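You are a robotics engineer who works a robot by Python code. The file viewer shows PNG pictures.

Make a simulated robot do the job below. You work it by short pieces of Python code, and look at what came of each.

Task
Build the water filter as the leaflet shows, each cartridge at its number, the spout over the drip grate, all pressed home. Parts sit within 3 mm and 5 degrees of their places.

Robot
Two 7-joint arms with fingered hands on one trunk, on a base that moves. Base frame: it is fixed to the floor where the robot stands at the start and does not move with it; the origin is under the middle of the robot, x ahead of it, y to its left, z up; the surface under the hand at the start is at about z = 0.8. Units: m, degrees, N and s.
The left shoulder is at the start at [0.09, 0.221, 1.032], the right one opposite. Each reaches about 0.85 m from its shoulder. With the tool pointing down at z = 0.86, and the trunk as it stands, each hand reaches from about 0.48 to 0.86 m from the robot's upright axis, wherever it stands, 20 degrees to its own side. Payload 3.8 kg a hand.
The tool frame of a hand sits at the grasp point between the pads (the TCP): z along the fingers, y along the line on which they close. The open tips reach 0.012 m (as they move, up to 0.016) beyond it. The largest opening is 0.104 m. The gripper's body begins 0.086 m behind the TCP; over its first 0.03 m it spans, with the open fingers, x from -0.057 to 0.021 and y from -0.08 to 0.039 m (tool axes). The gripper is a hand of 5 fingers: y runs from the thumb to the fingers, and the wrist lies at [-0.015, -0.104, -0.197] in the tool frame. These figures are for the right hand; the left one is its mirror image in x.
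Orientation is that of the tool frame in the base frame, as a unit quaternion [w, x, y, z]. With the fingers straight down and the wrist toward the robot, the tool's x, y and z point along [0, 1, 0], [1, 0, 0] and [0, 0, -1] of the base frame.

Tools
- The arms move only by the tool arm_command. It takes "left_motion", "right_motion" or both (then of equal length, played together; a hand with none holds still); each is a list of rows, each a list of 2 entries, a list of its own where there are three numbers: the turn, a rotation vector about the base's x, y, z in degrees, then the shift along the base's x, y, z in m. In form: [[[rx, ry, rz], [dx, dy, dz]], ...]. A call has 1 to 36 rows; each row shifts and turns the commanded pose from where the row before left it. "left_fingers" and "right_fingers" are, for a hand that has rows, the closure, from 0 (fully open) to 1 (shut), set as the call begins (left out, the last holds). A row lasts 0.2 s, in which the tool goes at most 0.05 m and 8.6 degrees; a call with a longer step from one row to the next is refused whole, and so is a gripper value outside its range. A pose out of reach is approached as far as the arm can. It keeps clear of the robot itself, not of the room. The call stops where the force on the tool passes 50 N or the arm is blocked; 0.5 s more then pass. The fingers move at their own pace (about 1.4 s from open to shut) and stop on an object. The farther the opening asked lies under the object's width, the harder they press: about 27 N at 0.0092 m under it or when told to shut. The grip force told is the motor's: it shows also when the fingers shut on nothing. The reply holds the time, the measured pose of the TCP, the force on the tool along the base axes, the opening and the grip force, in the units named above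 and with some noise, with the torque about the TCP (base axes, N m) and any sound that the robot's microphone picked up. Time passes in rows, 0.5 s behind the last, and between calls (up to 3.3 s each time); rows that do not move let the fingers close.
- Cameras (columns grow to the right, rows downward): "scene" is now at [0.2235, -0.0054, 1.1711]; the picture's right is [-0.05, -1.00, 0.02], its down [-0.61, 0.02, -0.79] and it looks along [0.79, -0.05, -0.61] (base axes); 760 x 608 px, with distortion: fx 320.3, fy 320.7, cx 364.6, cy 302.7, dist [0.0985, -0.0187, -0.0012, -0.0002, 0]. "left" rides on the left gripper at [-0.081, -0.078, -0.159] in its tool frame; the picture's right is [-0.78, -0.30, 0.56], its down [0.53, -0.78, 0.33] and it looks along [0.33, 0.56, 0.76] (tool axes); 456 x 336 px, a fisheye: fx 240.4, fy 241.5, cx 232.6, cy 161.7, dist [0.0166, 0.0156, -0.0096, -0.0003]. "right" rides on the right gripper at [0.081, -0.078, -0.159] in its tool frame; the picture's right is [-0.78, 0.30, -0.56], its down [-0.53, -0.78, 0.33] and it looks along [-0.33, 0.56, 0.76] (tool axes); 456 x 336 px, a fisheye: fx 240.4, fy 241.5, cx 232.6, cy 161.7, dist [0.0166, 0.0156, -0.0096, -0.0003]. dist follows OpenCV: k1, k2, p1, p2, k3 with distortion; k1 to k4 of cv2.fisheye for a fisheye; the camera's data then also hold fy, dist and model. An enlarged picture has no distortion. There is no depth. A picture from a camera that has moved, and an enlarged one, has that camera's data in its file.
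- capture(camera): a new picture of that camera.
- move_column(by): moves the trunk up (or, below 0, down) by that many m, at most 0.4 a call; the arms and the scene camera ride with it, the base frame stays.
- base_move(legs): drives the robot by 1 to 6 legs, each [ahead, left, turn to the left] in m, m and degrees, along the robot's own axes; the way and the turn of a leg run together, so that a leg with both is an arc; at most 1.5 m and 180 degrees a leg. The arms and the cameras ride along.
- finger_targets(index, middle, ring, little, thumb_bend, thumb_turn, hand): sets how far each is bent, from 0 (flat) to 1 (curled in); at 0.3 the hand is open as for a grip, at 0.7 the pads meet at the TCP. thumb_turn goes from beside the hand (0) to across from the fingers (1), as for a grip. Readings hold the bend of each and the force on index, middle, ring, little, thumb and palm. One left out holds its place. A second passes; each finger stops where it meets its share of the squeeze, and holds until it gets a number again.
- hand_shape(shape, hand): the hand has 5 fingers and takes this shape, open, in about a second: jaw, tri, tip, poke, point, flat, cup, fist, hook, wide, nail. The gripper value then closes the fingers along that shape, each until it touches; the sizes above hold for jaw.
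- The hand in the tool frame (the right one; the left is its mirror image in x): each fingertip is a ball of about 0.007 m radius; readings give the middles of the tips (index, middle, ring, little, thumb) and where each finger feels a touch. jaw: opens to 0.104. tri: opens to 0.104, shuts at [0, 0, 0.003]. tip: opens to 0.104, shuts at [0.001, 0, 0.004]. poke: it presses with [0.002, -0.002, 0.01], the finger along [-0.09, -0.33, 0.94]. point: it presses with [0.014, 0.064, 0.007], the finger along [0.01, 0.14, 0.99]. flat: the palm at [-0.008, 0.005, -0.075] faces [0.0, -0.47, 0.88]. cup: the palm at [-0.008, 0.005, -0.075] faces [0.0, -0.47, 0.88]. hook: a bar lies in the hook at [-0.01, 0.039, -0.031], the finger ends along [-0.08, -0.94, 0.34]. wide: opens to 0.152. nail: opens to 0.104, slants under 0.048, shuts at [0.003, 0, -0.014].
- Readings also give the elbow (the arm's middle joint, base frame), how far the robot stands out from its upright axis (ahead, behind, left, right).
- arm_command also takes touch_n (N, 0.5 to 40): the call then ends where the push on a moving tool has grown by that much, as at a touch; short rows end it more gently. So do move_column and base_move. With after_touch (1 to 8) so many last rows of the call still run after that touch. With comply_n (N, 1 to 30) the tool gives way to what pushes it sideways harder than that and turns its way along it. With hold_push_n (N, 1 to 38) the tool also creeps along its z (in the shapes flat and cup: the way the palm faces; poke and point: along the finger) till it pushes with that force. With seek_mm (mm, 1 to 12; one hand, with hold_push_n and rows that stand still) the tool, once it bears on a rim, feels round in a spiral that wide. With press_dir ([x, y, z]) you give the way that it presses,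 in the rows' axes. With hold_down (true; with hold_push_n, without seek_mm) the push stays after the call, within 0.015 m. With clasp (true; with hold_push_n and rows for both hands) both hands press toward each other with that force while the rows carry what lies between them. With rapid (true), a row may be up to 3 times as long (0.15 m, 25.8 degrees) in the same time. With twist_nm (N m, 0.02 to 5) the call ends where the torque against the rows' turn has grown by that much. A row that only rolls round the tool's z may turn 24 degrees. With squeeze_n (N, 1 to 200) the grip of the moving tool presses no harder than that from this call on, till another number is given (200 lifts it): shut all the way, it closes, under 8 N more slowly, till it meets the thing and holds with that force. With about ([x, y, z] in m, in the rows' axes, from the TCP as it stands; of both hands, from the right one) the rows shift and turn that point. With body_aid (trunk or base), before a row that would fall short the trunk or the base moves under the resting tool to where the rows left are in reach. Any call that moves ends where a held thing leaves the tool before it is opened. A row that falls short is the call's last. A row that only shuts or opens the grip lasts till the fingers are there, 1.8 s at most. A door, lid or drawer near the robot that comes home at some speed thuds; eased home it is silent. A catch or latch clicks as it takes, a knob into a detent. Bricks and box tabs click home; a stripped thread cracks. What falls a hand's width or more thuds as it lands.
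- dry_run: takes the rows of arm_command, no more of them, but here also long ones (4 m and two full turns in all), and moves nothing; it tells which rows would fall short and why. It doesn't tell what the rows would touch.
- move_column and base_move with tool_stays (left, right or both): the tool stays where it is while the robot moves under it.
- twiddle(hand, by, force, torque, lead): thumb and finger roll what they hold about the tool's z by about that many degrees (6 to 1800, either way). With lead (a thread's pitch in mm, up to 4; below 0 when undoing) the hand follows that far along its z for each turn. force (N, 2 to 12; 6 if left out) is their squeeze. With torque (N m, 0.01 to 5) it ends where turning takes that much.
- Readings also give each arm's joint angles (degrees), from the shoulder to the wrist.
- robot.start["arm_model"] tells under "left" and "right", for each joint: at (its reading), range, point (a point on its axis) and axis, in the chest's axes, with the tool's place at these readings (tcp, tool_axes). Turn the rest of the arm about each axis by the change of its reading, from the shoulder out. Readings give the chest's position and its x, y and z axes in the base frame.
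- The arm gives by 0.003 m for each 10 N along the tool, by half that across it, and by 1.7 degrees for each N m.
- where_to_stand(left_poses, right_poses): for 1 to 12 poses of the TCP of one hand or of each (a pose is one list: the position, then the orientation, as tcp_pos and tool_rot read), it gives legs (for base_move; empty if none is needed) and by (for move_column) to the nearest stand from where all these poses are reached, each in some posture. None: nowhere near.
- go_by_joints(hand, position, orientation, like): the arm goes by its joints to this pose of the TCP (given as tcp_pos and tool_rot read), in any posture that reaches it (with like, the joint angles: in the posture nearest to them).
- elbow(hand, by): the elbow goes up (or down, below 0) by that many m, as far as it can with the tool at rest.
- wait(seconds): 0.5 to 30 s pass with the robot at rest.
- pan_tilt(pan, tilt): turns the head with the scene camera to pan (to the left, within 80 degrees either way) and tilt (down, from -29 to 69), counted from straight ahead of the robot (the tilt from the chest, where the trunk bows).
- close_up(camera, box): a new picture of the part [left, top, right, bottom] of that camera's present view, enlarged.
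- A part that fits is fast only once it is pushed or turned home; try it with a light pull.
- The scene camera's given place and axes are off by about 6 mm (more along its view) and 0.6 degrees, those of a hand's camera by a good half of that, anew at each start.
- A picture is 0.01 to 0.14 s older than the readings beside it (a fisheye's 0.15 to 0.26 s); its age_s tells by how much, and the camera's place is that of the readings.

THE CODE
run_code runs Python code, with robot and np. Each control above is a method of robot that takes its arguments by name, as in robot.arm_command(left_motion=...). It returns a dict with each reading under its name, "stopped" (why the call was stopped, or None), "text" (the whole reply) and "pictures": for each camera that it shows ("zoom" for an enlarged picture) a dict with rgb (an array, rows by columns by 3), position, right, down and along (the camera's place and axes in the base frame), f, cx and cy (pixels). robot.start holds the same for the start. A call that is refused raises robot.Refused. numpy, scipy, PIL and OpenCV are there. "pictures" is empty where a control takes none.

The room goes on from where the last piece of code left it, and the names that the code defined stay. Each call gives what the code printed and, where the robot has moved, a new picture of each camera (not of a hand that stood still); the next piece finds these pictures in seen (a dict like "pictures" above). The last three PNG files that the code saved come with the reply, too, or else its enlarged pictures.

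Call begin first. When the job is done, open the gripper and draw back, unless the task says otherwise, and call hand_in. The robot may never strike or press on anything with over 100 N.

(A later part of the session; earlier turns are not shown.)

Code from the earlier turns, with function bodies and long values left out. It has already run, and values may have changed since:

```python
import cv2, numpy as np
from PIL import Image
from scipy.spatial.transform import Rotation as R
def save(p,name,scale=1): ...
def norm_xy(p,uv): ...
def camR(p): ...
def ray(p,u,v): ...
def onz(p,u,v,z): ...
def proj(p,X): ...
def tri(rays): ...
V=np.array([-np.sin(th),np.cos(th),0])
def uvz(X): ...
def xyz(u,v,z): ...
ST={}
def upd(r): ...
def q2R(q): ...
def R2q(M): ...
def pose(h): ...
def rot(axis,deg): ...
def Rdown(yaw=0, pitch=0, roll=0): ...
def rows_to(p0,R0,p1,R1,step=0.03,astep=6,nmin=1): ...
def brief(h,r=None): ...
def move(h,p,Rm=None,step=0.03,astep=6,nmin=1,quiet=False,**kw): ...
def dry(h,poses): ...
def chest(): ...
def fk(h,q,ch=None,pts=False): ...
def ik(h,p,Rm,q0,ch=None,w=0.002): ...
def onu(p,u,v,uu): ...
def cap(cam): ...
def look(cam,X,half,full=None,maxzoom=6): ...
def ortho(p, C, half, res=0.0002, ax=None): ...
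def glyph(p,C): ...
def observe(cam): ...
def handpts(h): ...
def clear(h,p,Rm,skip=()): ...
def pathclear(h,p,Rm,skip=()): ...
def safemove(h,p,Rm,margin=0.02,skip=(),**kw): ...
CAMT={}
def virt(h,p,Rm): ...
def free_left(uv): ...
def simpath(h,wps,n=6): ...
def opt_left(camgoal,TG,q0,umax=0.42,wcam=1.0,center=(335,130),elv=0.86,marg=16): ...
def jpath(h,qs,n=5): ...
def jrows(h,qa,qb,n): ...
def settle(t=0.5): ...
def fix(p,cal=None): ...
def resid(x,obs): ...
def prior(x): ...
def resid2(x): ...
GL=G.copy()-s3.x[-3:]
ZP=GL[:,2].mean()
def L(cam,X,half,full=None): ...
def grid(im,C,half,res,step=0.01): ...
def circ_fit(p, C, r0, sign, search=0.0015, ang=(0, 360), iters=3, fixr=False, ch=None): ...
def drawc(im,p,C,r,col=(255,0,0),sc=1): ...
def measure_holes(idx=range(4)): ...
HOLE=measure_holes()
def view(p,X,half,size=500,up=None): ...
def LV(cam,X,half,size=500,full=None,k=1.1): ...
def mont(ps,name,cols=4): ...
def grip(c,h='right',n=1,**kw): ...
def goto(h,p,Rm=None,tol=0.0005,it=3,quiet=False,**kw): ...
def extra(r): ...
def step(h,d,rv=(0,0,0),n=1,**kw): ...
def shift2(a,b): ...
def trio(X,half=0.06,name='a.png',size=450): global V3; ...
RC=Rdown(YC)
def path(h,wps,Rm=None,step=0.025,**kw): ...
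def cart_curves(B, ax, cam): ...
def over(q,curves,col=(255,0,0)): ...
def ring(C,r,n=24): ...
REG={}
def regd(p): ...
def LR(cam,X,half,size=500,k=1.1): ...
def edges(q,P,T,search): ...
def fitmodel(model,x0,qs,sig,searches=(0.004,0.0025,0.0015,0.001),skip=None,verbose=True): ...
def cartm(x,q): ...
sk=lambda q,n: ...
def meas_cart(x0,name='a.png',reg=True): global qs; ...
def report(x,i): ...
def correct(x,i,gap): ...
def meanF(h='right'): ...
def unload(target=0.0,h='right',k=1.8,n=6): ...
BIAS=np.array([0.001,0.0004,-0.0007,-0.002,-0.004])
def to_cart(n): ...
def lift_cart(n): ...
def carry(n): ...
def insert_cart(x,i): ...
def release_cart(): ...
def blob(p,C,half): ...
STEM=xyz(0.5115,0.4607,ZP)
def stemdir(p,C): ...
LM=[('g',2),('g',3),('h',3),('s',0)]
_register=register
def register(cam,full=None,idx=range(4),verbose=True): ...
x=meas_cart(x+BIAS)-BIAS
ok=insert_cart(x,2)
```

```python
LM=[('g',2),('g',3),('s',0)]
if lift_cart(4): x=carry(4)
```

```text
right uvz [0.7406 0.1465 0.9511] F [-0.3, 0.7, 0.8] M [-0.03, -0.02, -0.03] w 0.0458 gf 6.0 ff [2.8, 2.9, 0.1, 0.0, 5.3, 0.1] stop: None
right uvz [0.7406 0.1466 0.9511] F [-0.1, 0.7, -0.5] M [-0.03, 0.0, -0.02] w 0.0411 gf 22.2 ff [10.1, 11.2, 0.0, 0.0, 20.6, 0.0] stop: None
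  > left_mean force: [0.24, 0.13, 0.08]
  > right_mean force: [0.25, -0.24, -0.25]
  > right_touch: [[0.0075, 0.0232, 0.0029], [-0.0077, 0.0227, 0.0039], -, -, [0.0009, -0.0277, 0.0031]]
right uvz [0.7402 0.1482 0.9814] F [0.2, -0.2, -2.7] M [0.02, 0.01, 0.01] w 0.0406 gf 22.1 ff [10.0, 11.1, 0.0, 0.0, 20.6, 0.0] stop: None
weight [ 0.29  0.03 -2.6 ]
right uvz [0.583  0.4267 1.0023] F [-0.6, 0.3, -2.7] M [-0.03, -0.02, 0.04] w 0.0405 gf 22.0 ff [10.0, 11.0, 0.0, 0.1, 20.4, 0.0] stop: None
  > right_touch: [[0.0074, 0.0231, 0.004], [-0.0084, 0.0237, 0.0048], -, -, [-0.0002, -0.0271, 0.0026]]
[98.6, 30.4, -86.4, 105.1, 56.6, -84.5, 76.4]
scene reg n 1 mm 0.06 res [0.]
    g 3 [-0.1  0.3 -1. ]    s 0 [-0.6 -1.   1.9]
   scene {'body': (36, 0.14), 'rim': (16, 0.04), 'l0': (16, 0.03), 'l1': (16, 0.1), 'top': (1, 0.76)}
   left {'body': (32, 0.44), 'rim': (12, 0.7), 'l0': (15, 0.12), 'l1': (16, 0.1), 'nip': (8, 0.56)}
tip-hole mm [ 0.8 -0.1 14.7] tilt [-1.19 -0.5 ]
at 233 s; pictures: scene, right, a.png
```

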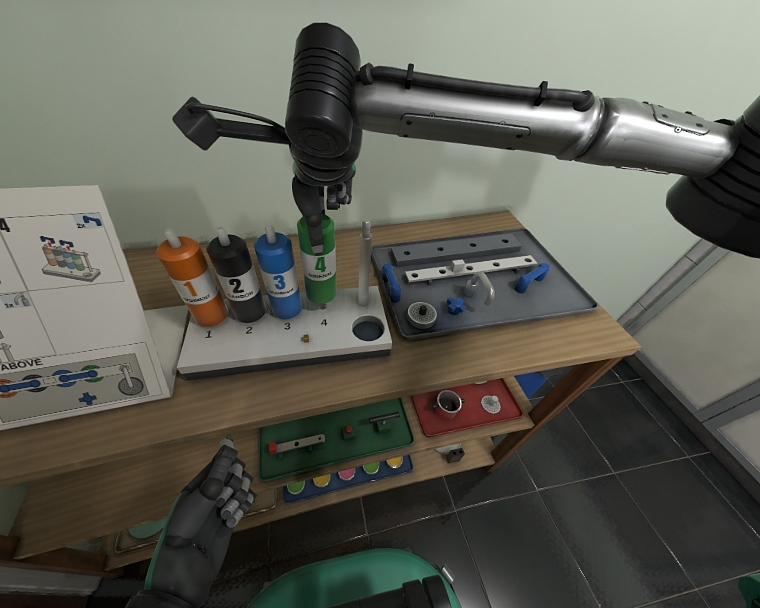

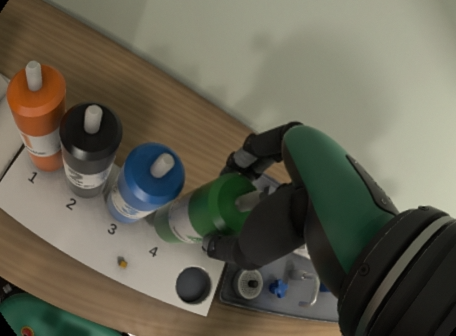

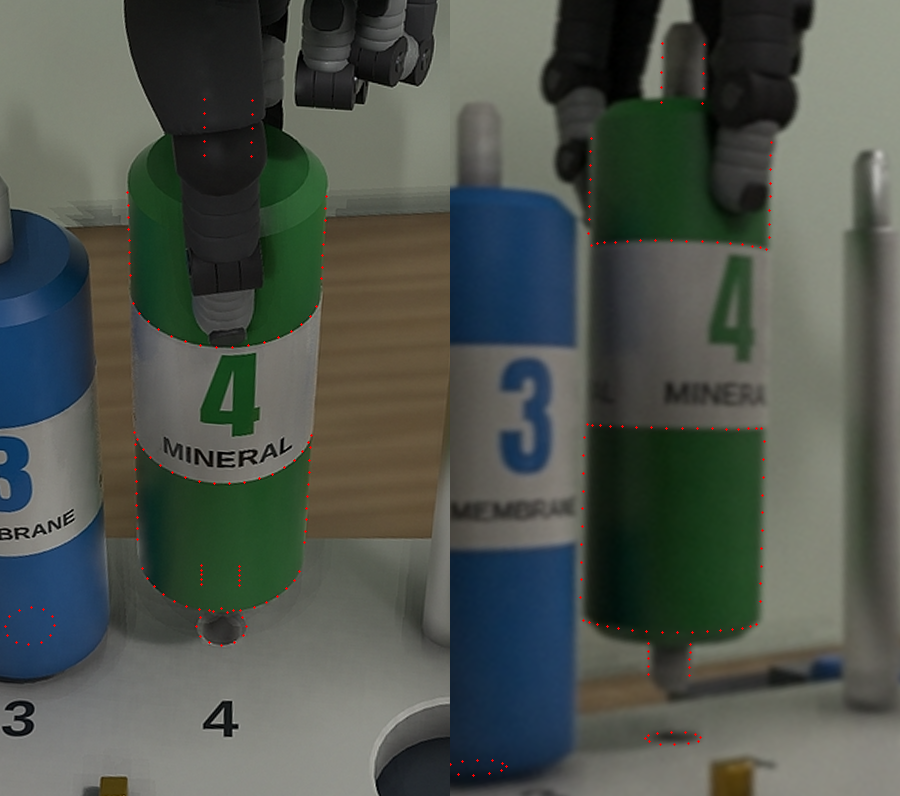

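```python
ok=insert_cart(x,3);print(ok)
```

```text
tip-hole mm [ 0.8 -0.1 14.7] tilt [-1.19 -0.5 ]
right uvz [0.5846 0.4262 0.9917] F [0.9, -0.6, -2.7] M [-0.03, 0.0, -0.01] w 0.0405 gf 22.1 ff [10.0, 11.0, 0.0, 0.0, 20.5, 0.0] stop: None
scene reg n 1 mm 0.04 res [0.]
    g 3 [-0.2  0.2 -1.1]    s 0 [-0.7 -1.2  2.1]
   scene {'body': (36, 0.19), 'rim': (15, 0.11), 'l0': (16, 0.04), 'l1': (16, 0.06), 'top': (1, 0.0)}
   left {'body': (33, 0.68), 'rim': (10, 0.2), 'l0': (2, 0.64), 'l1': (5, 0.41), 'nip': (10, 0.34)}
tip-hole mm [-0.2 -1.3  3. ] tilt [-0.16 -0.17]
right uvz [0.5837 0.4282 0.9809] F [0.2, -0.1, 2.0] M [0.03, 0.04, -0.02] w 0.0399 gf 22.4 ff [9.9, 10.9, 0.0, 0.0, 21.3, 0.0] stop: None
went 0.010800000000000032 of 0.018970372452150594
right uvz [0.5843 0.4289 0.9726] F [-0.9, 0.2, 16.9] M [0.05, 0.13, -0.03] w 0.0401 gf 22.2 ff [10.1, 12.0, 0.0, 0.0, 23.0, 0.0] stop: None
  > right_touch: [[0.0076, 0.0219, 0.0039], [-0.0089, 0.0222, 0.003], -, -, [-0.0009, -0.0277, 0.0039]]
  > heard: snap
went 0.019100000000000006 of 0.018970372452150594
True
at 238 s; pictures: scene, right, a.png, b.png
```

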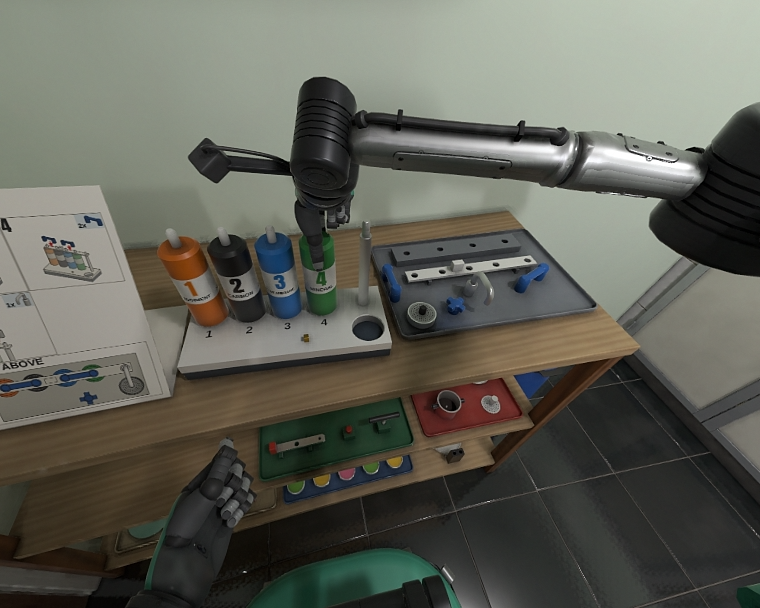

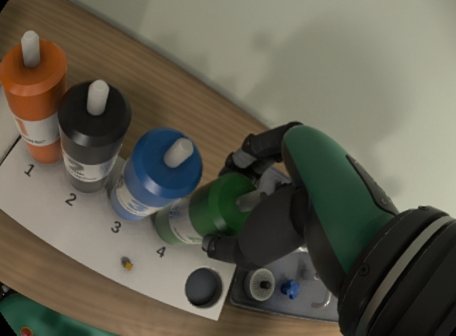

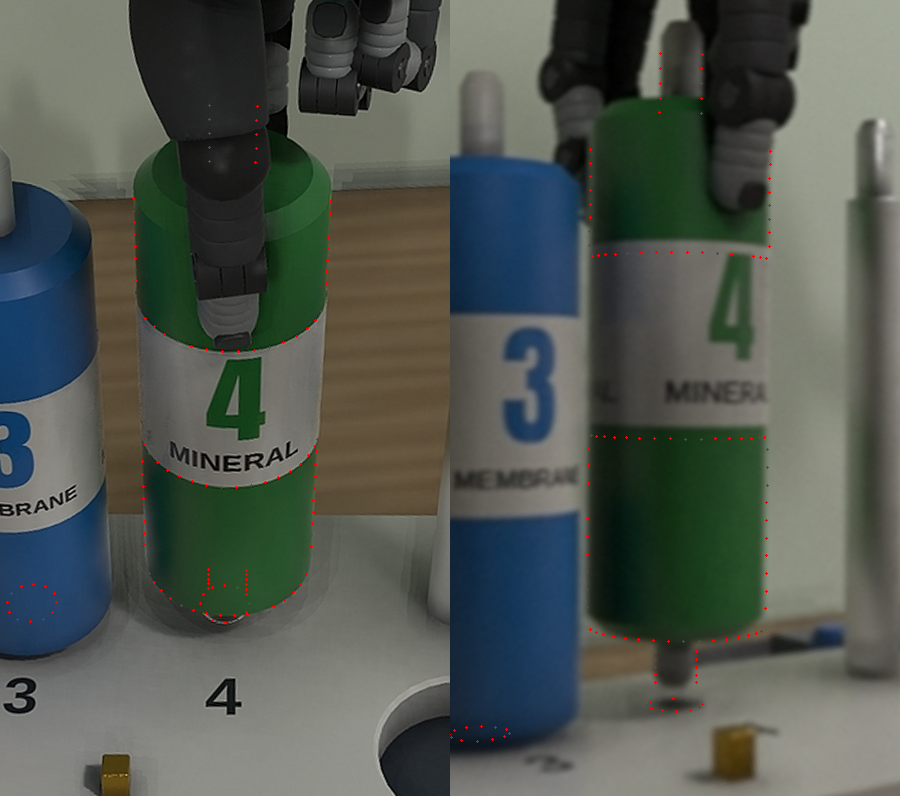

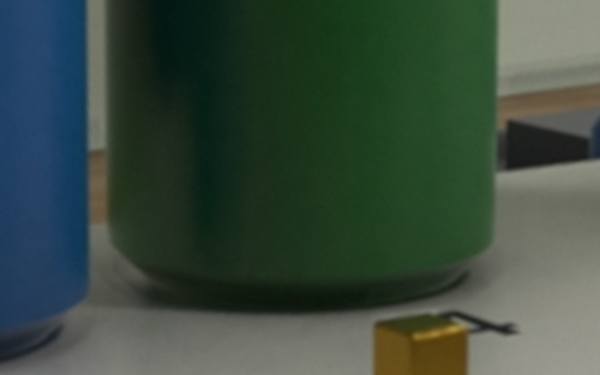

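```python
release_cart()
r=path('right',[xyz(0.62,0.28,1.075),xyz(0.68,0.05,1.0)],RC);settle()
register('scene');register('left')
RIS=xyz(0.5817,0.354,ZP)
NIP=[H_+[0,0,0.176] for H_ in HOLE]+[RIS+[0,0,0.176]]
NS=[LR('scene',N-[0,0,0.015],0.025,260) for N in NIP];NL=[LR('left',N-[0,0,0.015],0.025,260) for N in NIP]
mont([over(q,[ring(N,0.004),ring(N-[0,0,0.026],0.006)]) if q else None for q,N in zip(NS+NL,NIP+NIP)],'a.png',5)
fs=cap('scene');fr=cap('right')
BB=xyz(0.66,0.135,0.83)
bs=LR('scene',BB,(0.05,0.035),600);br=LV('right',BB,(0.05,0.035),600);bl=LR('left',BB,(0.05,0.035),600)
mont([bs,br,bl],'b.png',2)
```

```text
F [-0.08  0.4  17.64] z 0.9726
   F [ 0.26  1.1  11.33] z 0.973
   F [0.42 1.48 5.65] z 0.973
   F [0.94 1.34 1.41] z 0.9734
   F [1.4  1.5  0.88] z 0.9732
right uvz [0.5852 0.4282 0.973 ] F [0.3, 0.1, 0.7] M [0.01, -0.01, 0.02] w 0.0796 gf 0.0 ff [0.1, 0.0, 0.1, 0.1, 0.0, 0.0] stop: None
right uvz [0.5855 0.428  1.0681] F [-0.5, -0.1, 0.5] M [0.05, -0.01, -0.05] w 0.0796 gf 0.1 ff [0.1, 0.0, 0.0, 0.0, 0.0, 0.0] stop: None
right uvz [0.6777 0.0508 1.0003] F [1.3, 0.0, 0.2] M [0.01, 0.0, 0.06] w 0.0796 gf 0.1 ff [0.0, 0.0, 0.1, 0.0, 0.0, 0.0] stop: None
[91.0, 64.5, -77.7, 80.7, 75.0, -61.3, 19.7]
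scene no registration
    s 0 [-1.4 -1.7  2.4]
at 250 s; pictures: scene, right, a.png, b.png
```

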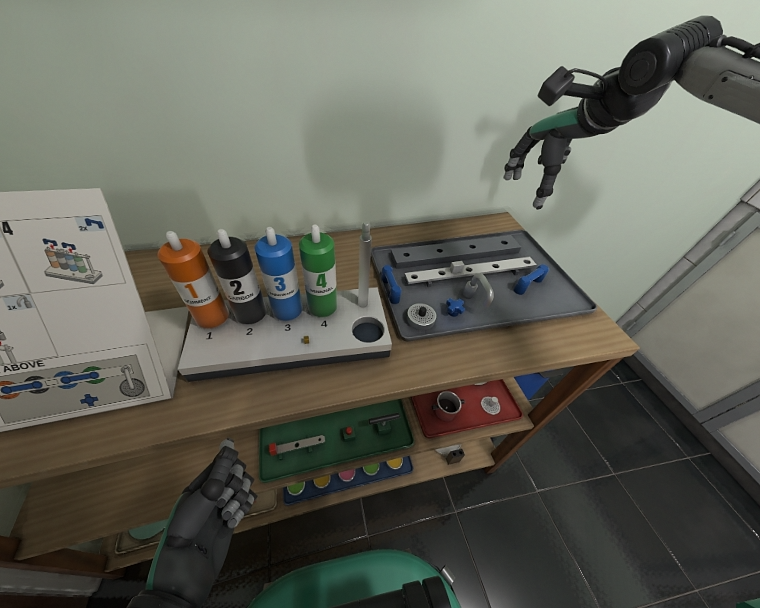

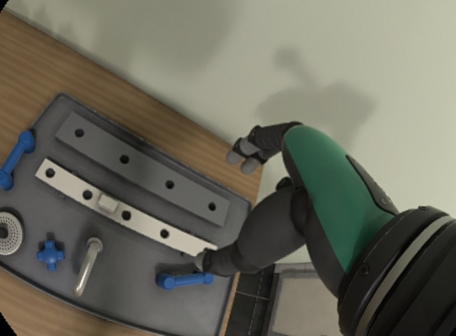

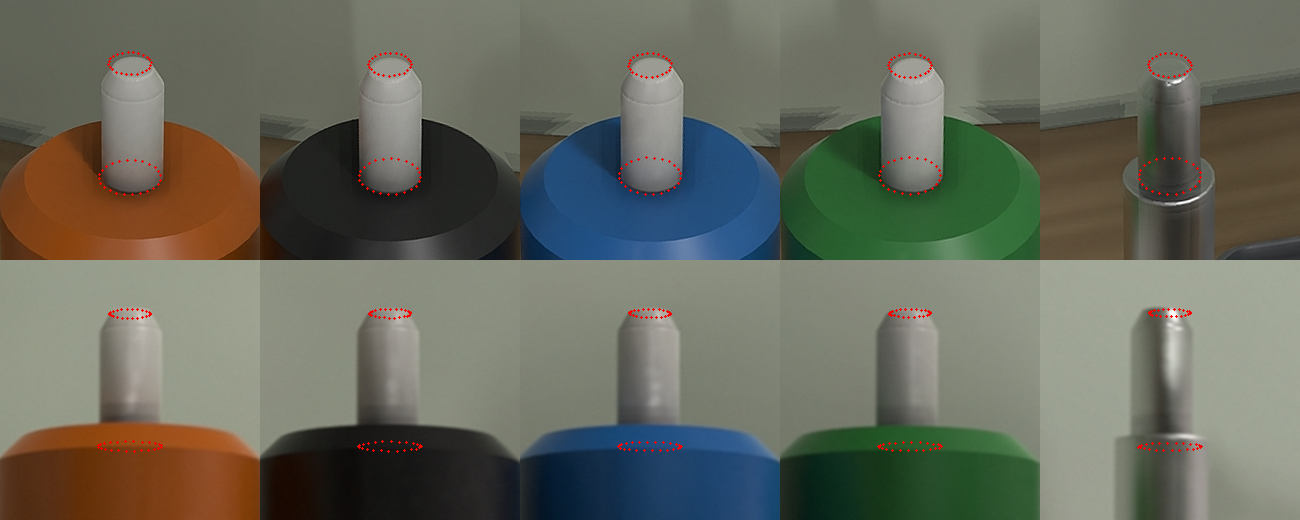

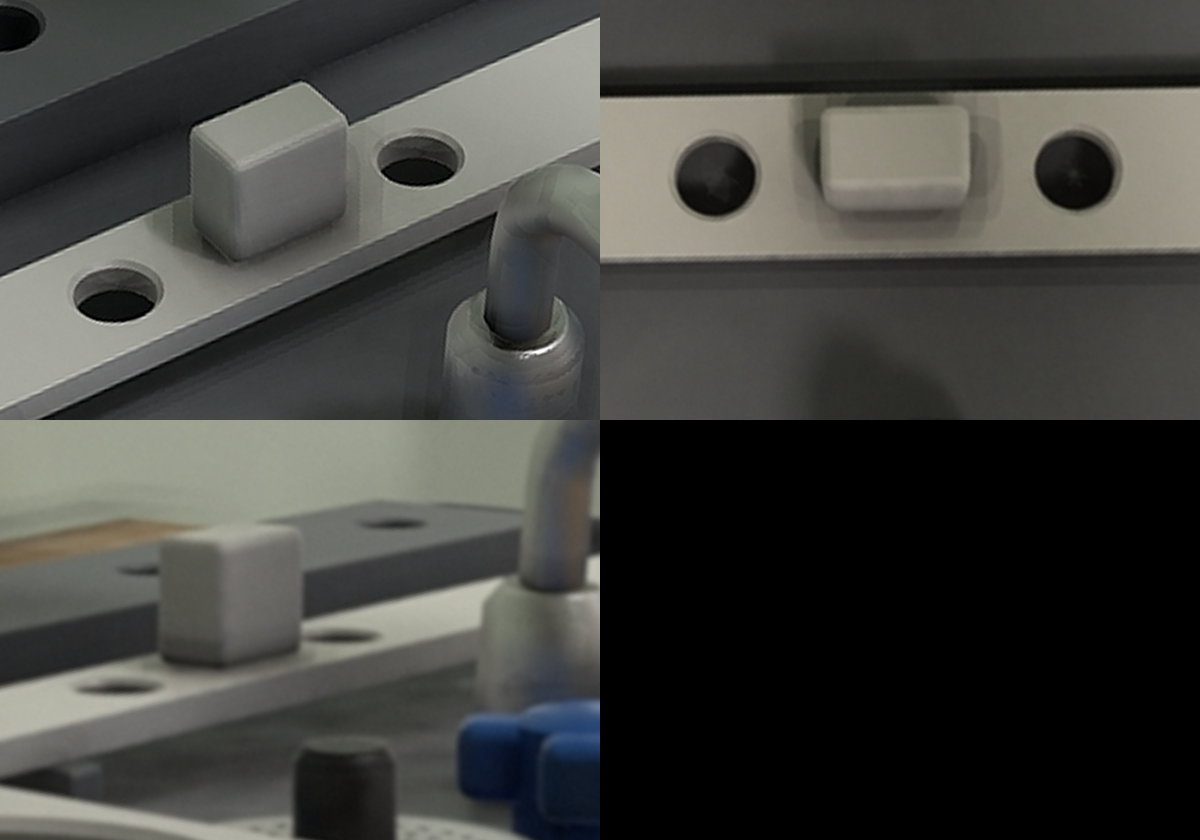

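```python
for a_,b_,c_ in [((115,292),(116,175),(117,266)),((420,158),(476,170),(342,217)),((268,125),(296,141),(232,112))]:
    print(uvz(tri([ray(bs,*a_),ray(br,*b_)])[0]),uvz(tri([ray(bs,*a_),ray(bl,*c_)])[0]),tri([ray(bs,*a_),ray(br,*b_)])[1])
X=tri([ray(bs,115,292),ray(br,116,175)])[0];X2=tri([ray(bs,420,158),ray(br,476,170)])[0];print(np.linalg.norm(X-X2))
ZB=X[2]
C=xyz(0.65,0.10,ZB);p=L('scene',C,0.13)
Image.fromarray(grid(ortho(p,C,(0.2,0.12),0.0003)[0],C,(0.2,0.12),0.0003,0.02)).save('a.png')
```

```text
[0.6668 0.1668 0.8215] [0.6681 0.1685 0.8231] [np.float64(0.00014340562943242351), np.float64(0.00014340562943261515)]
[0.669  0.1049 0.8219] [0.6711 0.106  0.8228] [np.float64(0.00011359362283703757), np.float64(0.00011359362283728226)]
[0.6689 0.1357 0.8423] [0.6692 0.1379 0.8448] [np.float64(0.00013647584018748837), np.float64(0.00013647584018742237)]
0.061890475597855245
at 250 s; pictures: a.png
```

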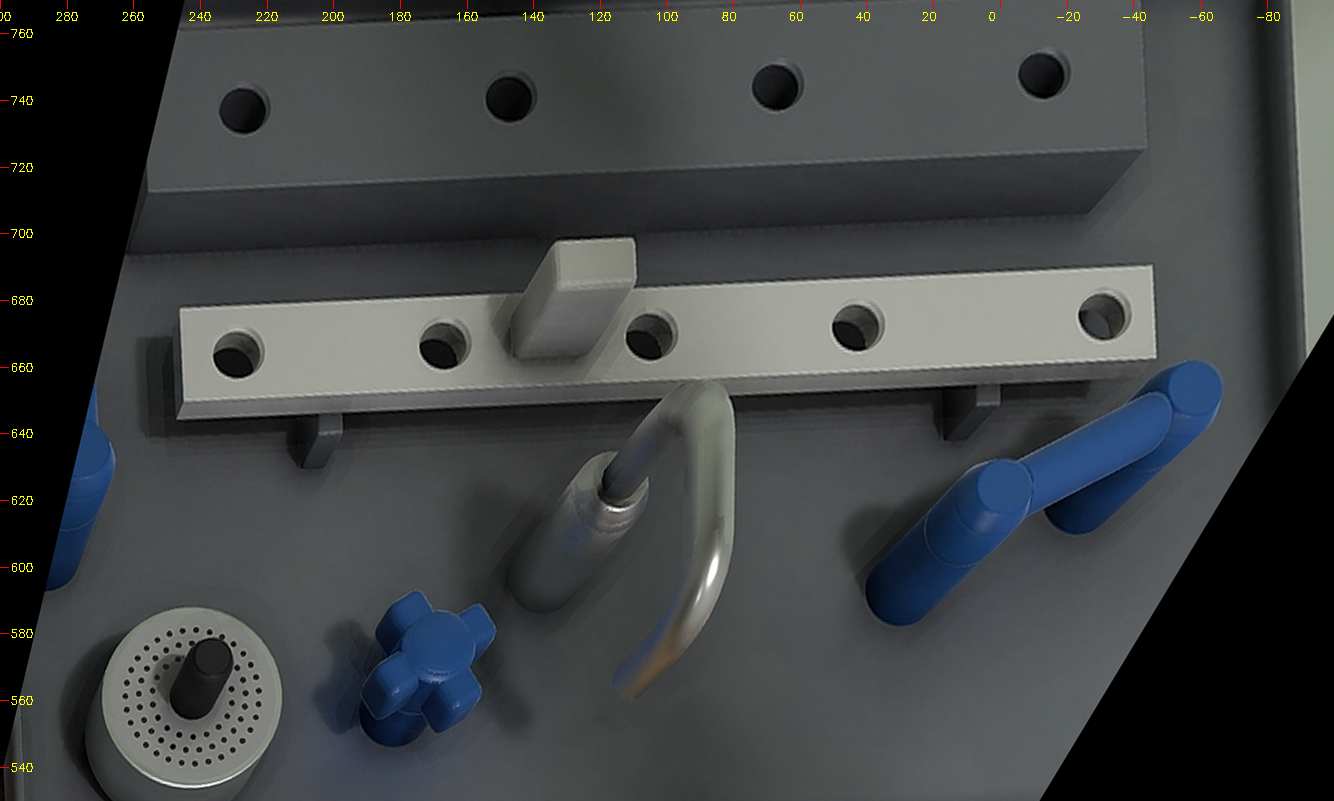

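```python
SP=xyz(0.585,0.115,0.85)
ps=LR('scene',SP,0.06,600);pr=LV('right',SP,0.06,600);pl_=LR('left',SP,0.06,600)
mont([ps,pr,pl_],'a.png',2)
```

```text
at 250 s; pictures: a.png
```

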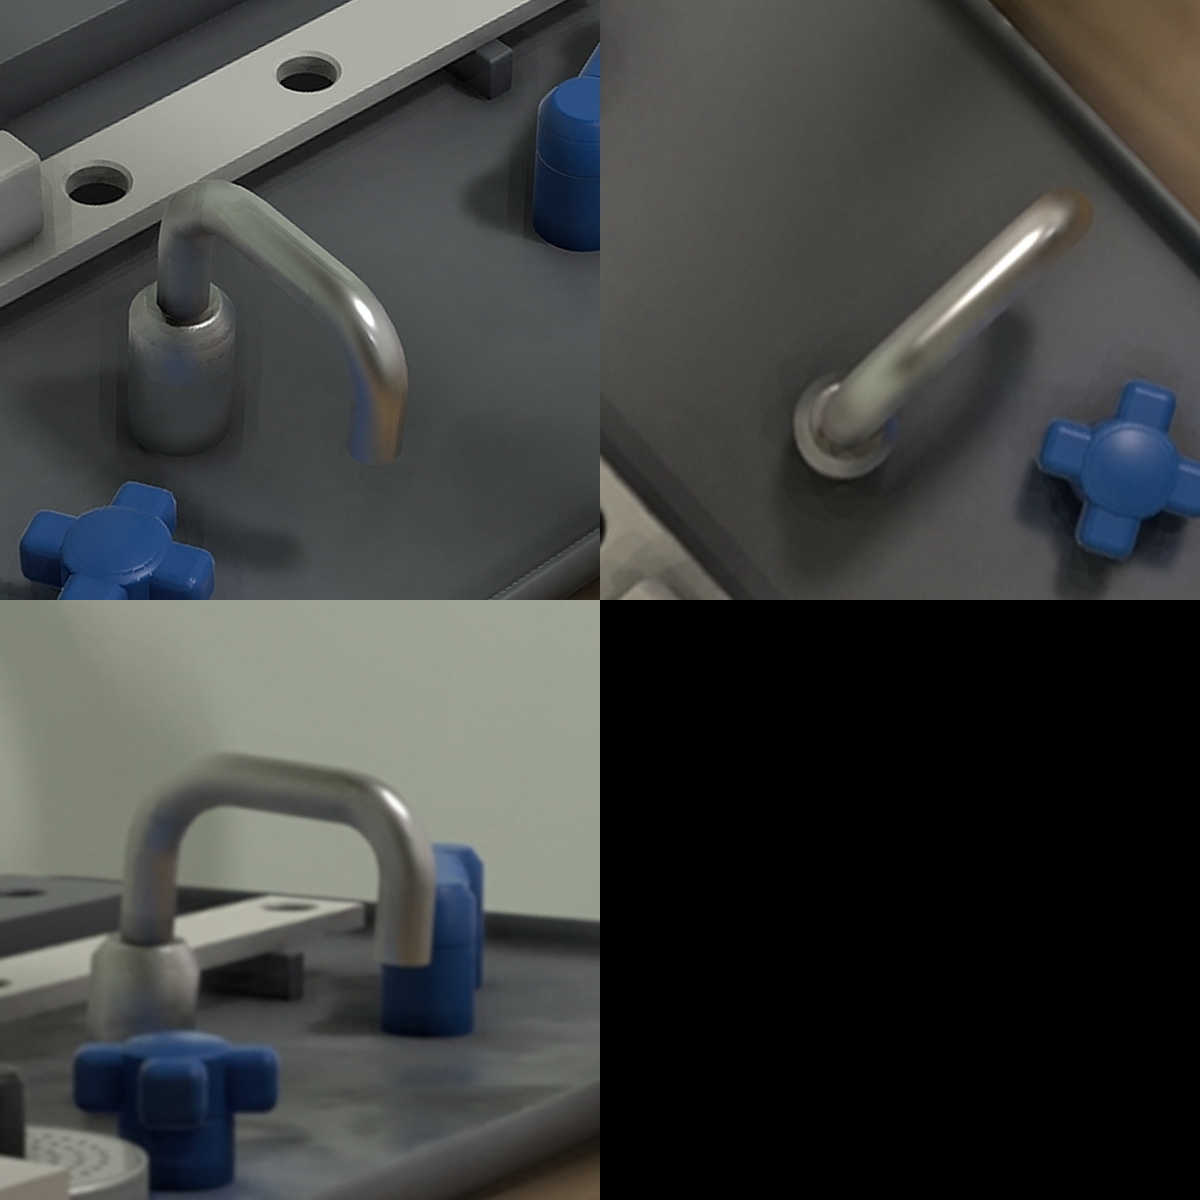

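```python
for n,a_,b_,c_ in [('sleeve top',(183,303),(246,424),(146,342)),('outlet',(376,447),None,(404,362)),('arch1',(215,208),None,(222,180)),('arch2',(348,305),None,(358,203)),('knob top',(115,540),(530,468),(178,444))]:
    rs=[ray(ps,*a_),ray(pl_,*c_)]+([ray(pr,*b_)] if b_ else [])
    X,e=tri(rs);print(n,uvz(X),np.array(e)*1000)
print('sleeve base',uvz(onz(ps,180,418,0.805)),uvz(onz(ps,180,418,0.803)))
```

```text
sleeve top [0.6103 0.1274 0.8401] [2.0013 3.0121 1.0751]
outlet [0.5525 0.1244 0.8405] [2.209 2.209]
arch1 [0.5944 0.1286 0.8746] [0.0109 0.0109]
arch2 [0.5627 0.1241 0.8705] [2.7394 2.7394]
knob top [0.5711 0.1732 0.8304] [1.2925 2.4459 1.2252]
sleeve base [0.6115 0.1262 0.805 ] [0.6132 0.125  0.803 ]
at 250 s; pictures: none, as the robot has not moved
```

```python
BLK=xyz(0.668,0.1357,0.8425);RB=Rdown(2.4)
r=grip(0.72);print(r['right_gripper_width'],r['right_fingertips'])
r=path('right',[np.r_[BLK[:2],0.96],np.r_[BLK[:2],0.885]],RB)
r=move('right',np.r_[BLK[:2],0.862],RB,step=0.006,touch_n=3)
trio(BLK+[0,0,0.015],0.06);
```

```text
0.0299 [[0.0078, 0.0207, 0.0036], [-0.0091, 0.0208, 0.0041], [-0.0252, -0.0077, -0.0562], [-0.036, -0.0077, -0.062], [0.0002, -0.0222, 0.0034]]
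right uvz [0.6679 0.1355 0.8851] F [0.2, -0.5, 0.2] M [0.04, 0.0, -0.01] w 0.0289 gf 0.1 ff [0.0, 0.1, 0.1, 0.0, 0.0, 0.1] stop: None
[83.8, 60.3, -86.5, 88.3, 63.5, -49.8, 34.7]
right uvz [0.6691 0.1333 0.8623] F [-0.1, -0.5, 0.0] M [0.03, 0.0, -0.01] w 0.0289 gf 0.1 ff [0.1, 0.0, 0.1, 0.0, 0.1, 0.0] stop: None
   err [ 0.2297 -2.5943  0.3   ] [-0.2276  0.1176  0.2338] J [81.4, 59.4, -86.9, 86.8, 61.8, -47.3, 35.4]
at 255 s; pictures: scene, right, a.png
```

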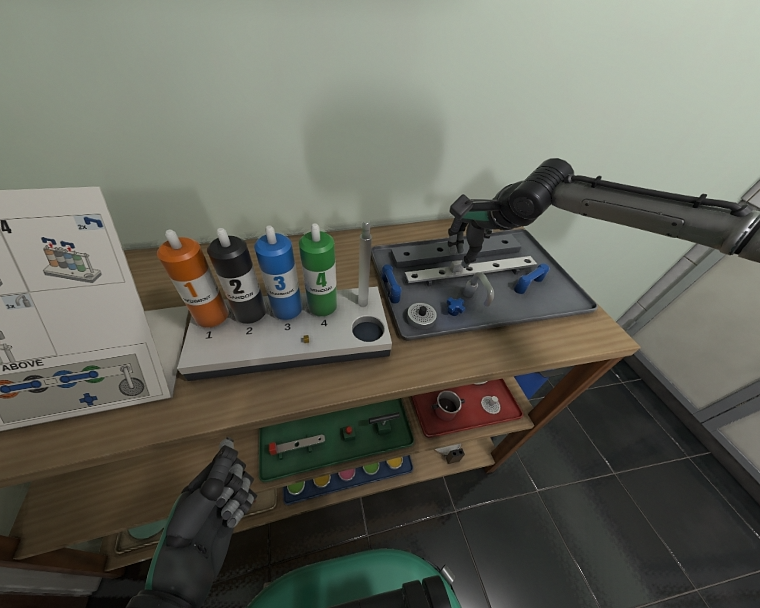

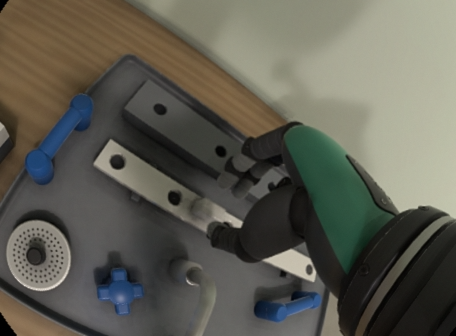

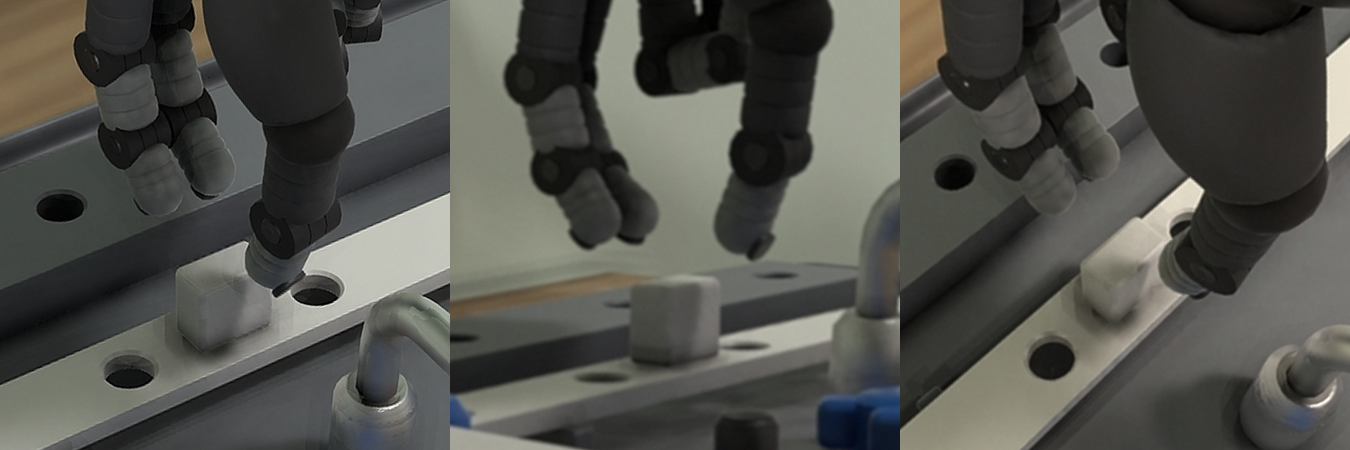

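```python
def t2(a_,b_): 
    X,e=tri([ray(V3[0],*a_),ray(V3[1],*b_)]);return uvz(X)
b0=t2((222,266),(225,281));print(b0)
for n,a_,b_ in [('index',(158,188),(144,222)),('middle',(210,170),(185,215)),('thumb',(270,265),(288,228))]:
    print(n,(t2(a_,b_)-b0)*1000)
p_,R_=pose('right');print([(uvz(p_+R_@np.array(t))-uvz(BLK))*1000 for t in ST['right_fingertips']])
```

```text
[0.6687 0.1355 0.8425]
index [22.7321  6.5903 14.6652]
middle [21.7529 -9.3616 15.1932]
thumb [-22.122   -0.2661  15.6352]
[array([21.4291,  6.3715, 16.1501]), array([ 22.3053, -10.5082,  15.7246]), array([ -5.3918, -27.633 ,  76.1163]), array([ -4.8923, -38.3957,  81.9638]), array([-21.0762,  -3.1908,  16.4158])]
at 255 s; pictures: none, as the robot has not moved
```

```python
r=step('right',xyz(0,0.001,-0.025),n=7,touch_n=3);brief('right');extra(r)
trio(BLK+[0,0,0.005],0.06,'b.png');
if not r['stopped']:
    r=grip(1.0,squeeze_n=5);brief('right')
    r=grip(1.0,squeeze_n=22,n=3);brief('right');extra(r)
trio(BLK+[0,0,0.005],0.06);
```

```text
right uvz [0.6683 0.1352 0.8361] F [-0.1, -0.3, -0.2] M [-0.01, 0.01, -0.02] w 0.0289 gf 0.1 ff [0.0, 0.0, 0.0, 0.1, 0.1, 0.1] stop: None
right uvz [0.6681 0.1351 0.836 ] F [0.2, 0.1, 0.6] M [0.05, 0.01, 0.0] w 0.0109 gf 4.6 ff [0.8, 1.9, 0.0, 0.0, 2.6, 0.1] stop: None
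right uvz [0.6682 0.135  0.8357] F [-0.5, -0.7, 0.0] M [-0.02, -0.02, 0.0] w 0.0086 gf 22.2 ff [8.1, 12.6, 0.1, 0.0, 20.9, 0.0] stop: None
  > left_mean force: [0.52, -0.35, 0.15]
  > right_mean force: [-0.14, 0.12, 0.19]
  > right_touch: [[0.0091, 0.0069, 0.0032], [-0.0058, 0.0072, 0.0036], -, -, [0.0009, -0.0068, 0.0023]]
at 259 s; pictures: scene, right, b.png, a.png
```

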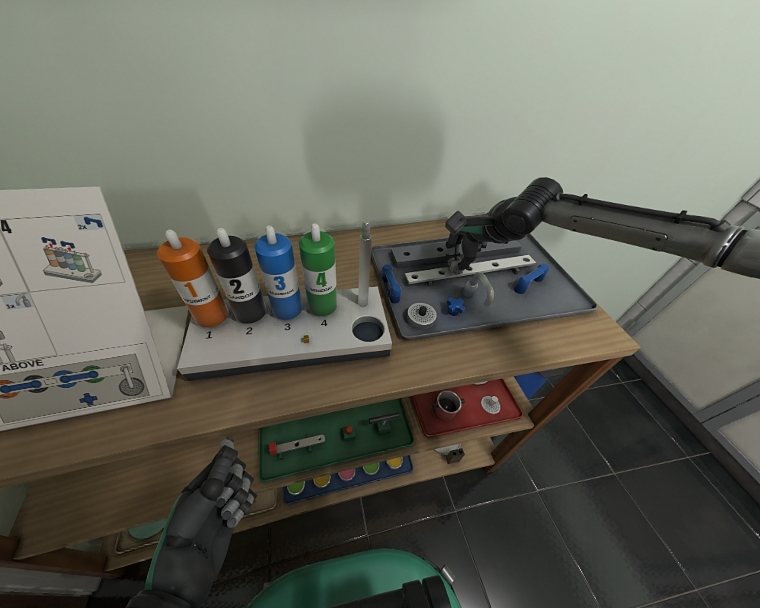

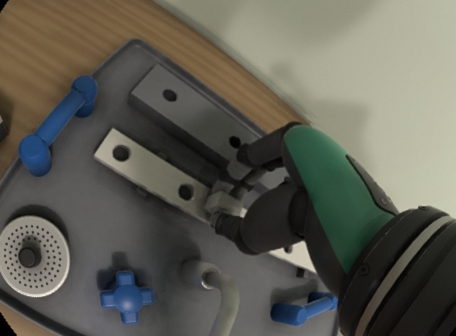

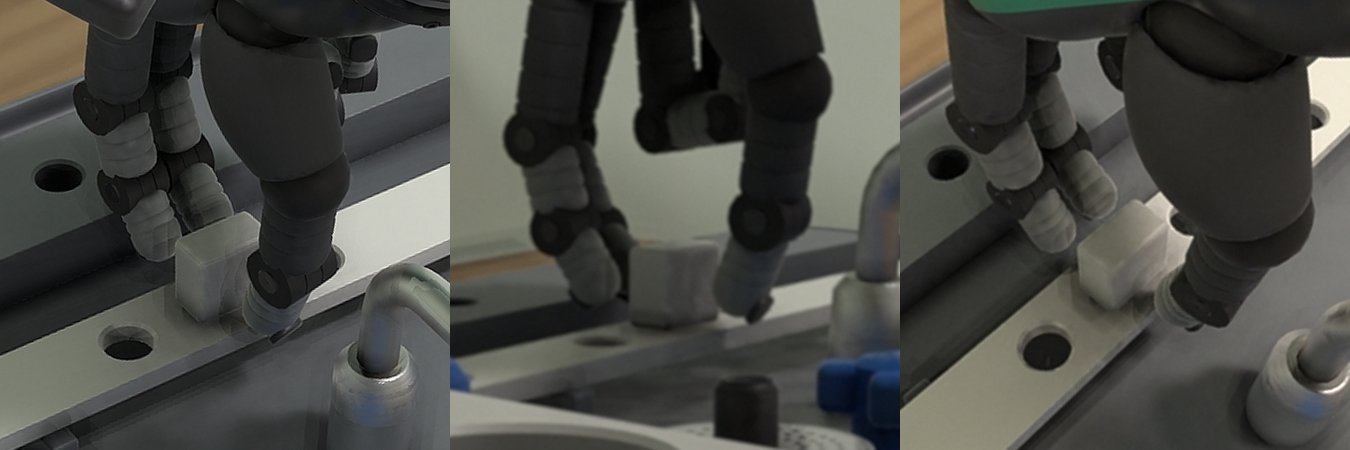

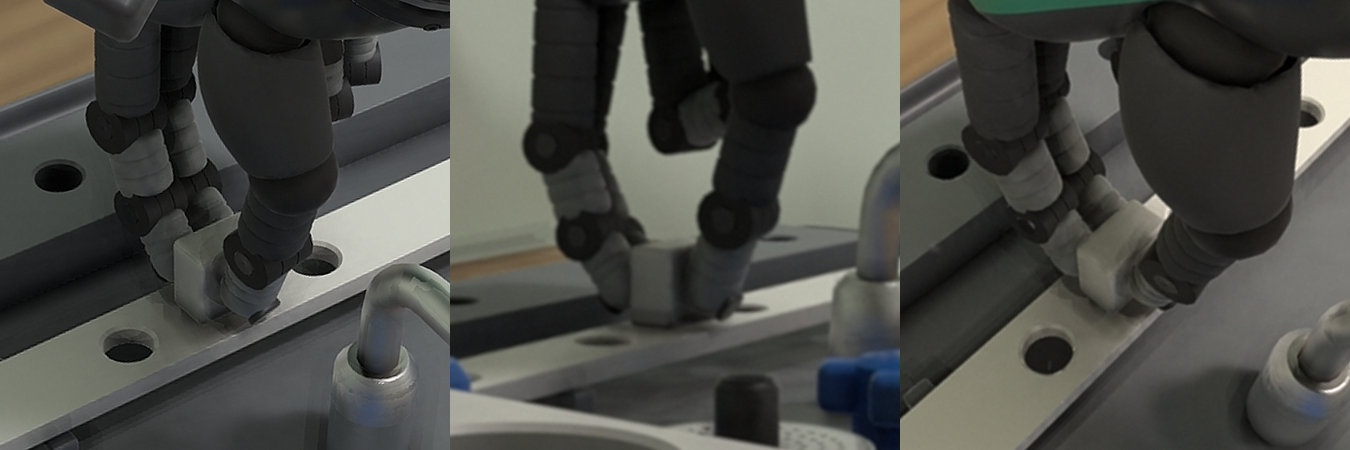

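```python
r=step('right',(0,0,0.02),n=5,touch_n=6);brief('right');extra(r)
if not r['stopped']:
    r=step('right',(0,0,0.07),n=4);F=meanF();print(F);brief('right')
    p_,R_=pose('right');trio(p_+xyz(0,-0.03,-0.01),0.17)
```

```text
right uvz [0.6673 0.1341 0.8559] F [-0.4, -0.7, -0.4] M [0.04, -0.05, -0.02] w 0.0087 gf 21.9 ff [10.0, 10.2, 0.0, 0.0, 20.2, 0.0] stop: None
  > right_touch: [[0.0082, 0.007, 0.0033], [-0.0093, 0.0062, 0.0043], -, -, [0.0006, -0.0063, 0.0038]]
[-0.38 -0.28 -0.44]
right uvz [0.6688 0.1342 0.9263] F [0.2, -0.4, -0.4] M [0.05, 0.02, -0.01] w 0.0087 gf 21.8 ff [9.8, 10.7, 0.0, 0.1, 20.4, 0.1] stop: None
at 263 s; pictures: scene, right, a.png
```

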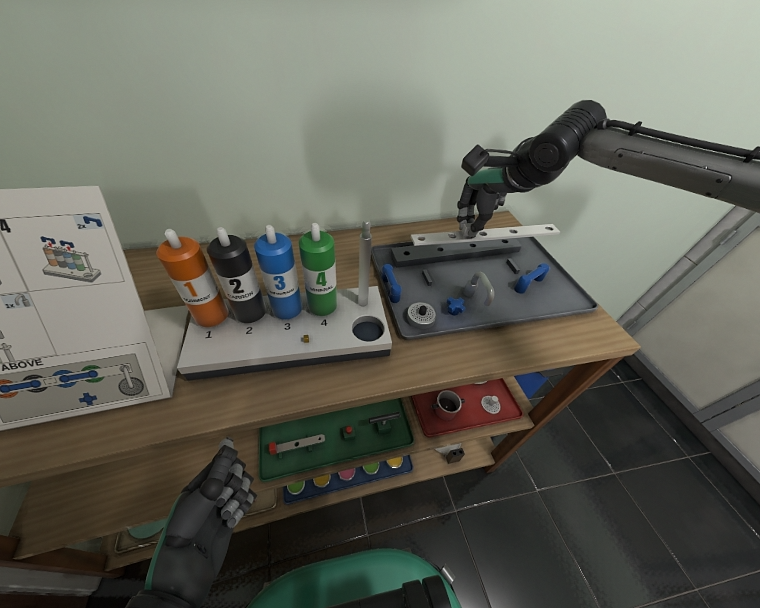

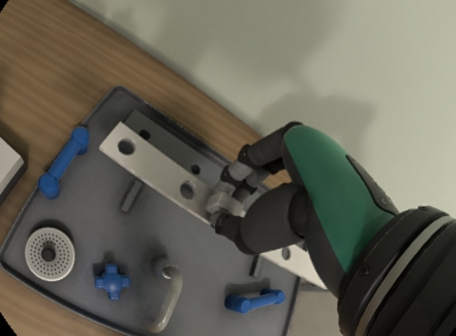

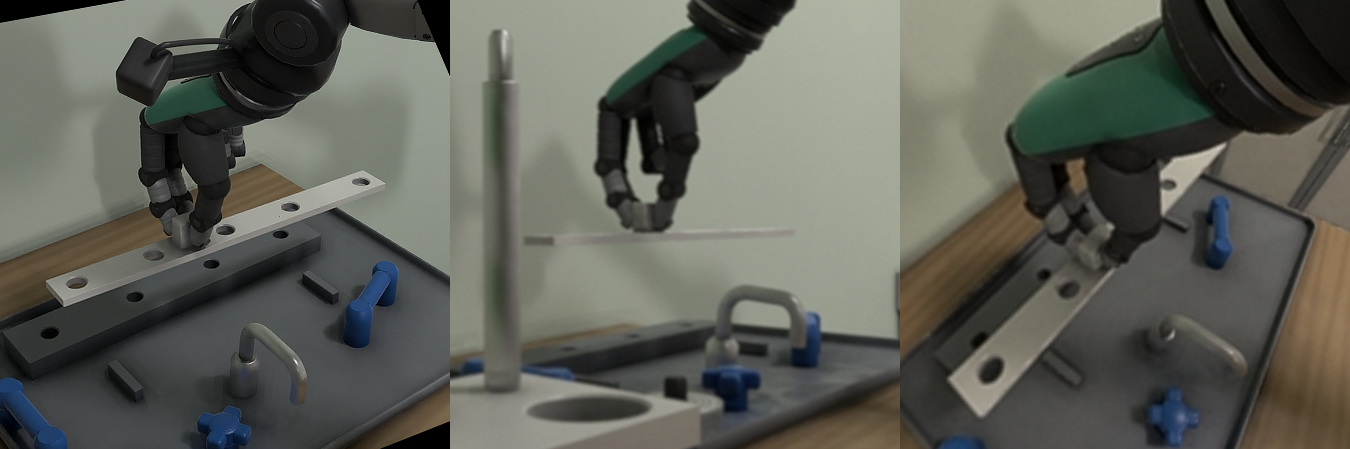

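```python
MID=(HOLE[1]+HOLE[2])/2
r=path('right',[(xyz(0.668,0.135,1.085),RB),(np.r_[MID[:2],1.085],RC),(np.r_[MID[:2],1.065],RC)])
# pitch the left camera up by 10 deg about its own place
pl,Rl=pose('left');cpos=pl+Rl@CAMT['left'][0]
Rn=rot(V,-10)@Rl;pn=cpos-Rn@CAMT['left'][0]+xyz(0,0,0.02)
print(uvz(pn),clear('left',pn,Rn))
r=safemove('left',pn,Rn,margin=0.0);print(uvz(ST['left_elbow']),ST['stands out'])
settle()
```

```text
right uvz [0.5827 0.5222 1.0681] F [-0.3, -0.7, 0.6] M [0.01, -0.01, 0.04] w 0.0075 gf 21.7 ff [8.2, 14.2, 0.0, 0.0, 22.4, 0.1] stop: None
  > right_touch: [[0.0099, 0.007, 0.0046], [-0.005, 0.0045, 0.003], -, -, [0.0032, -0.0079, 0.0037]]
[104.6, 11.2, -83.2, 88.4, 61.2, -90.8, 76.7]
[0.3615 0.5289 0.9088] (np.float64(0.01953533019484091), 'table')
left uvz [0.361  0.5297 0.9089] F [0.4, 0.6, 0.6] M [-0.01, 0.0, 0.05] w 0.0001 gf 0.1 ff [0.0, 0.0, 0.0, 0.0, 0.0, 0.0] stop: None
  > right_touch: [[0.0088, 0.0069, 0.0039], [-0.0052, 0.0046, 0.003], -, -, [0.0033, -0.0073, 0.0029]]
   err [-0.2094  0.9875  0.0953] [ 0.3097 -0.1171 -0.1718] J [-53.4, 9.0, -11.4, 136.6, 139.2, -11.0, -16.1]
[-0.1432  0.704   1.0019] [0.584, 0.353, 0.336, 0.358]
at 269 s; pictures: scene, right, left
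```

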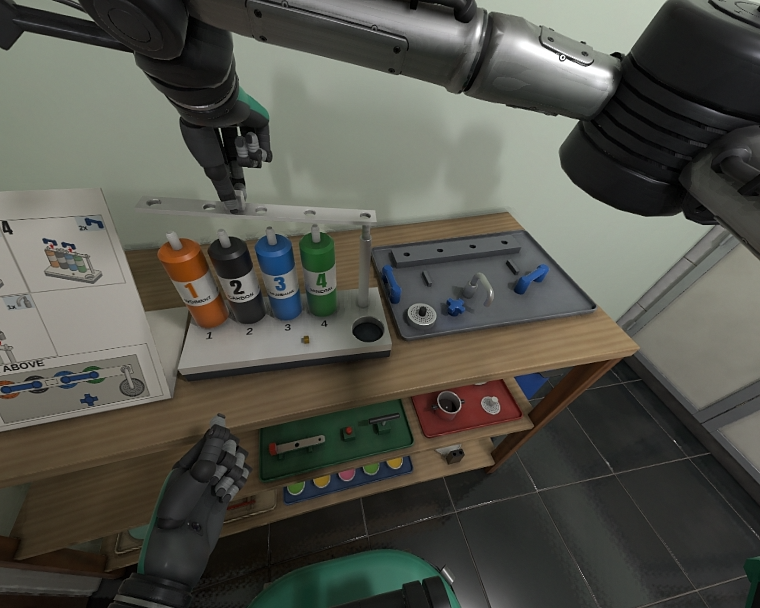

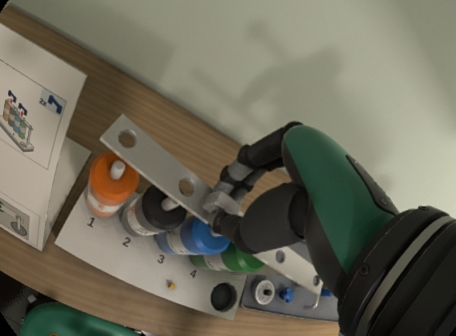

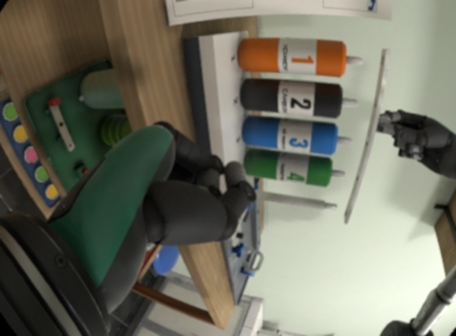

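```python
REG['left']=np.eye(3)
p_,R_=pose('right')
r=settle();brief('right');extra(r);print(r['right_fingertips'])
trio(p_,0.035,'a.png');
Xc=MID+xyz(0,-0.037,0.195)
qs=[LR(c,Xc,(0.17,0.06),1200) for c in ['scene','left']]
mont(qs,'b.png',1)
```

```text
right uvz [0.5826 0.5225 1.0676] F [0.1, 0.5, -0.4] M [0.0, -0.01, -0.01] w 0.0076 gf 22.4 ff [7.1, 15.0, 0.0, 0.0, 22.0, 0.0] stop: None
  > left_mean force: [0.27, 0.07, -0.05]
  > right_mean force: [0.51, 0.42, -0.49]
  > right_touch: [[0.008, 0.0079, 0.0041], [-0.0055, 0.0048, 0.0033], -, -, [0.0015, -0.0078, 0.0033]]
[[0.0091, 0.0109, 0.0042], [-0.0056, 0.009, 0.003], [-0.0246, -0.0051, -0.0652], [-0.0379, -0.0064, -0.0694], [0.0028, -0.0126, 0.0032]]
at 270 s; pictures: scene, a.png, b.png
```

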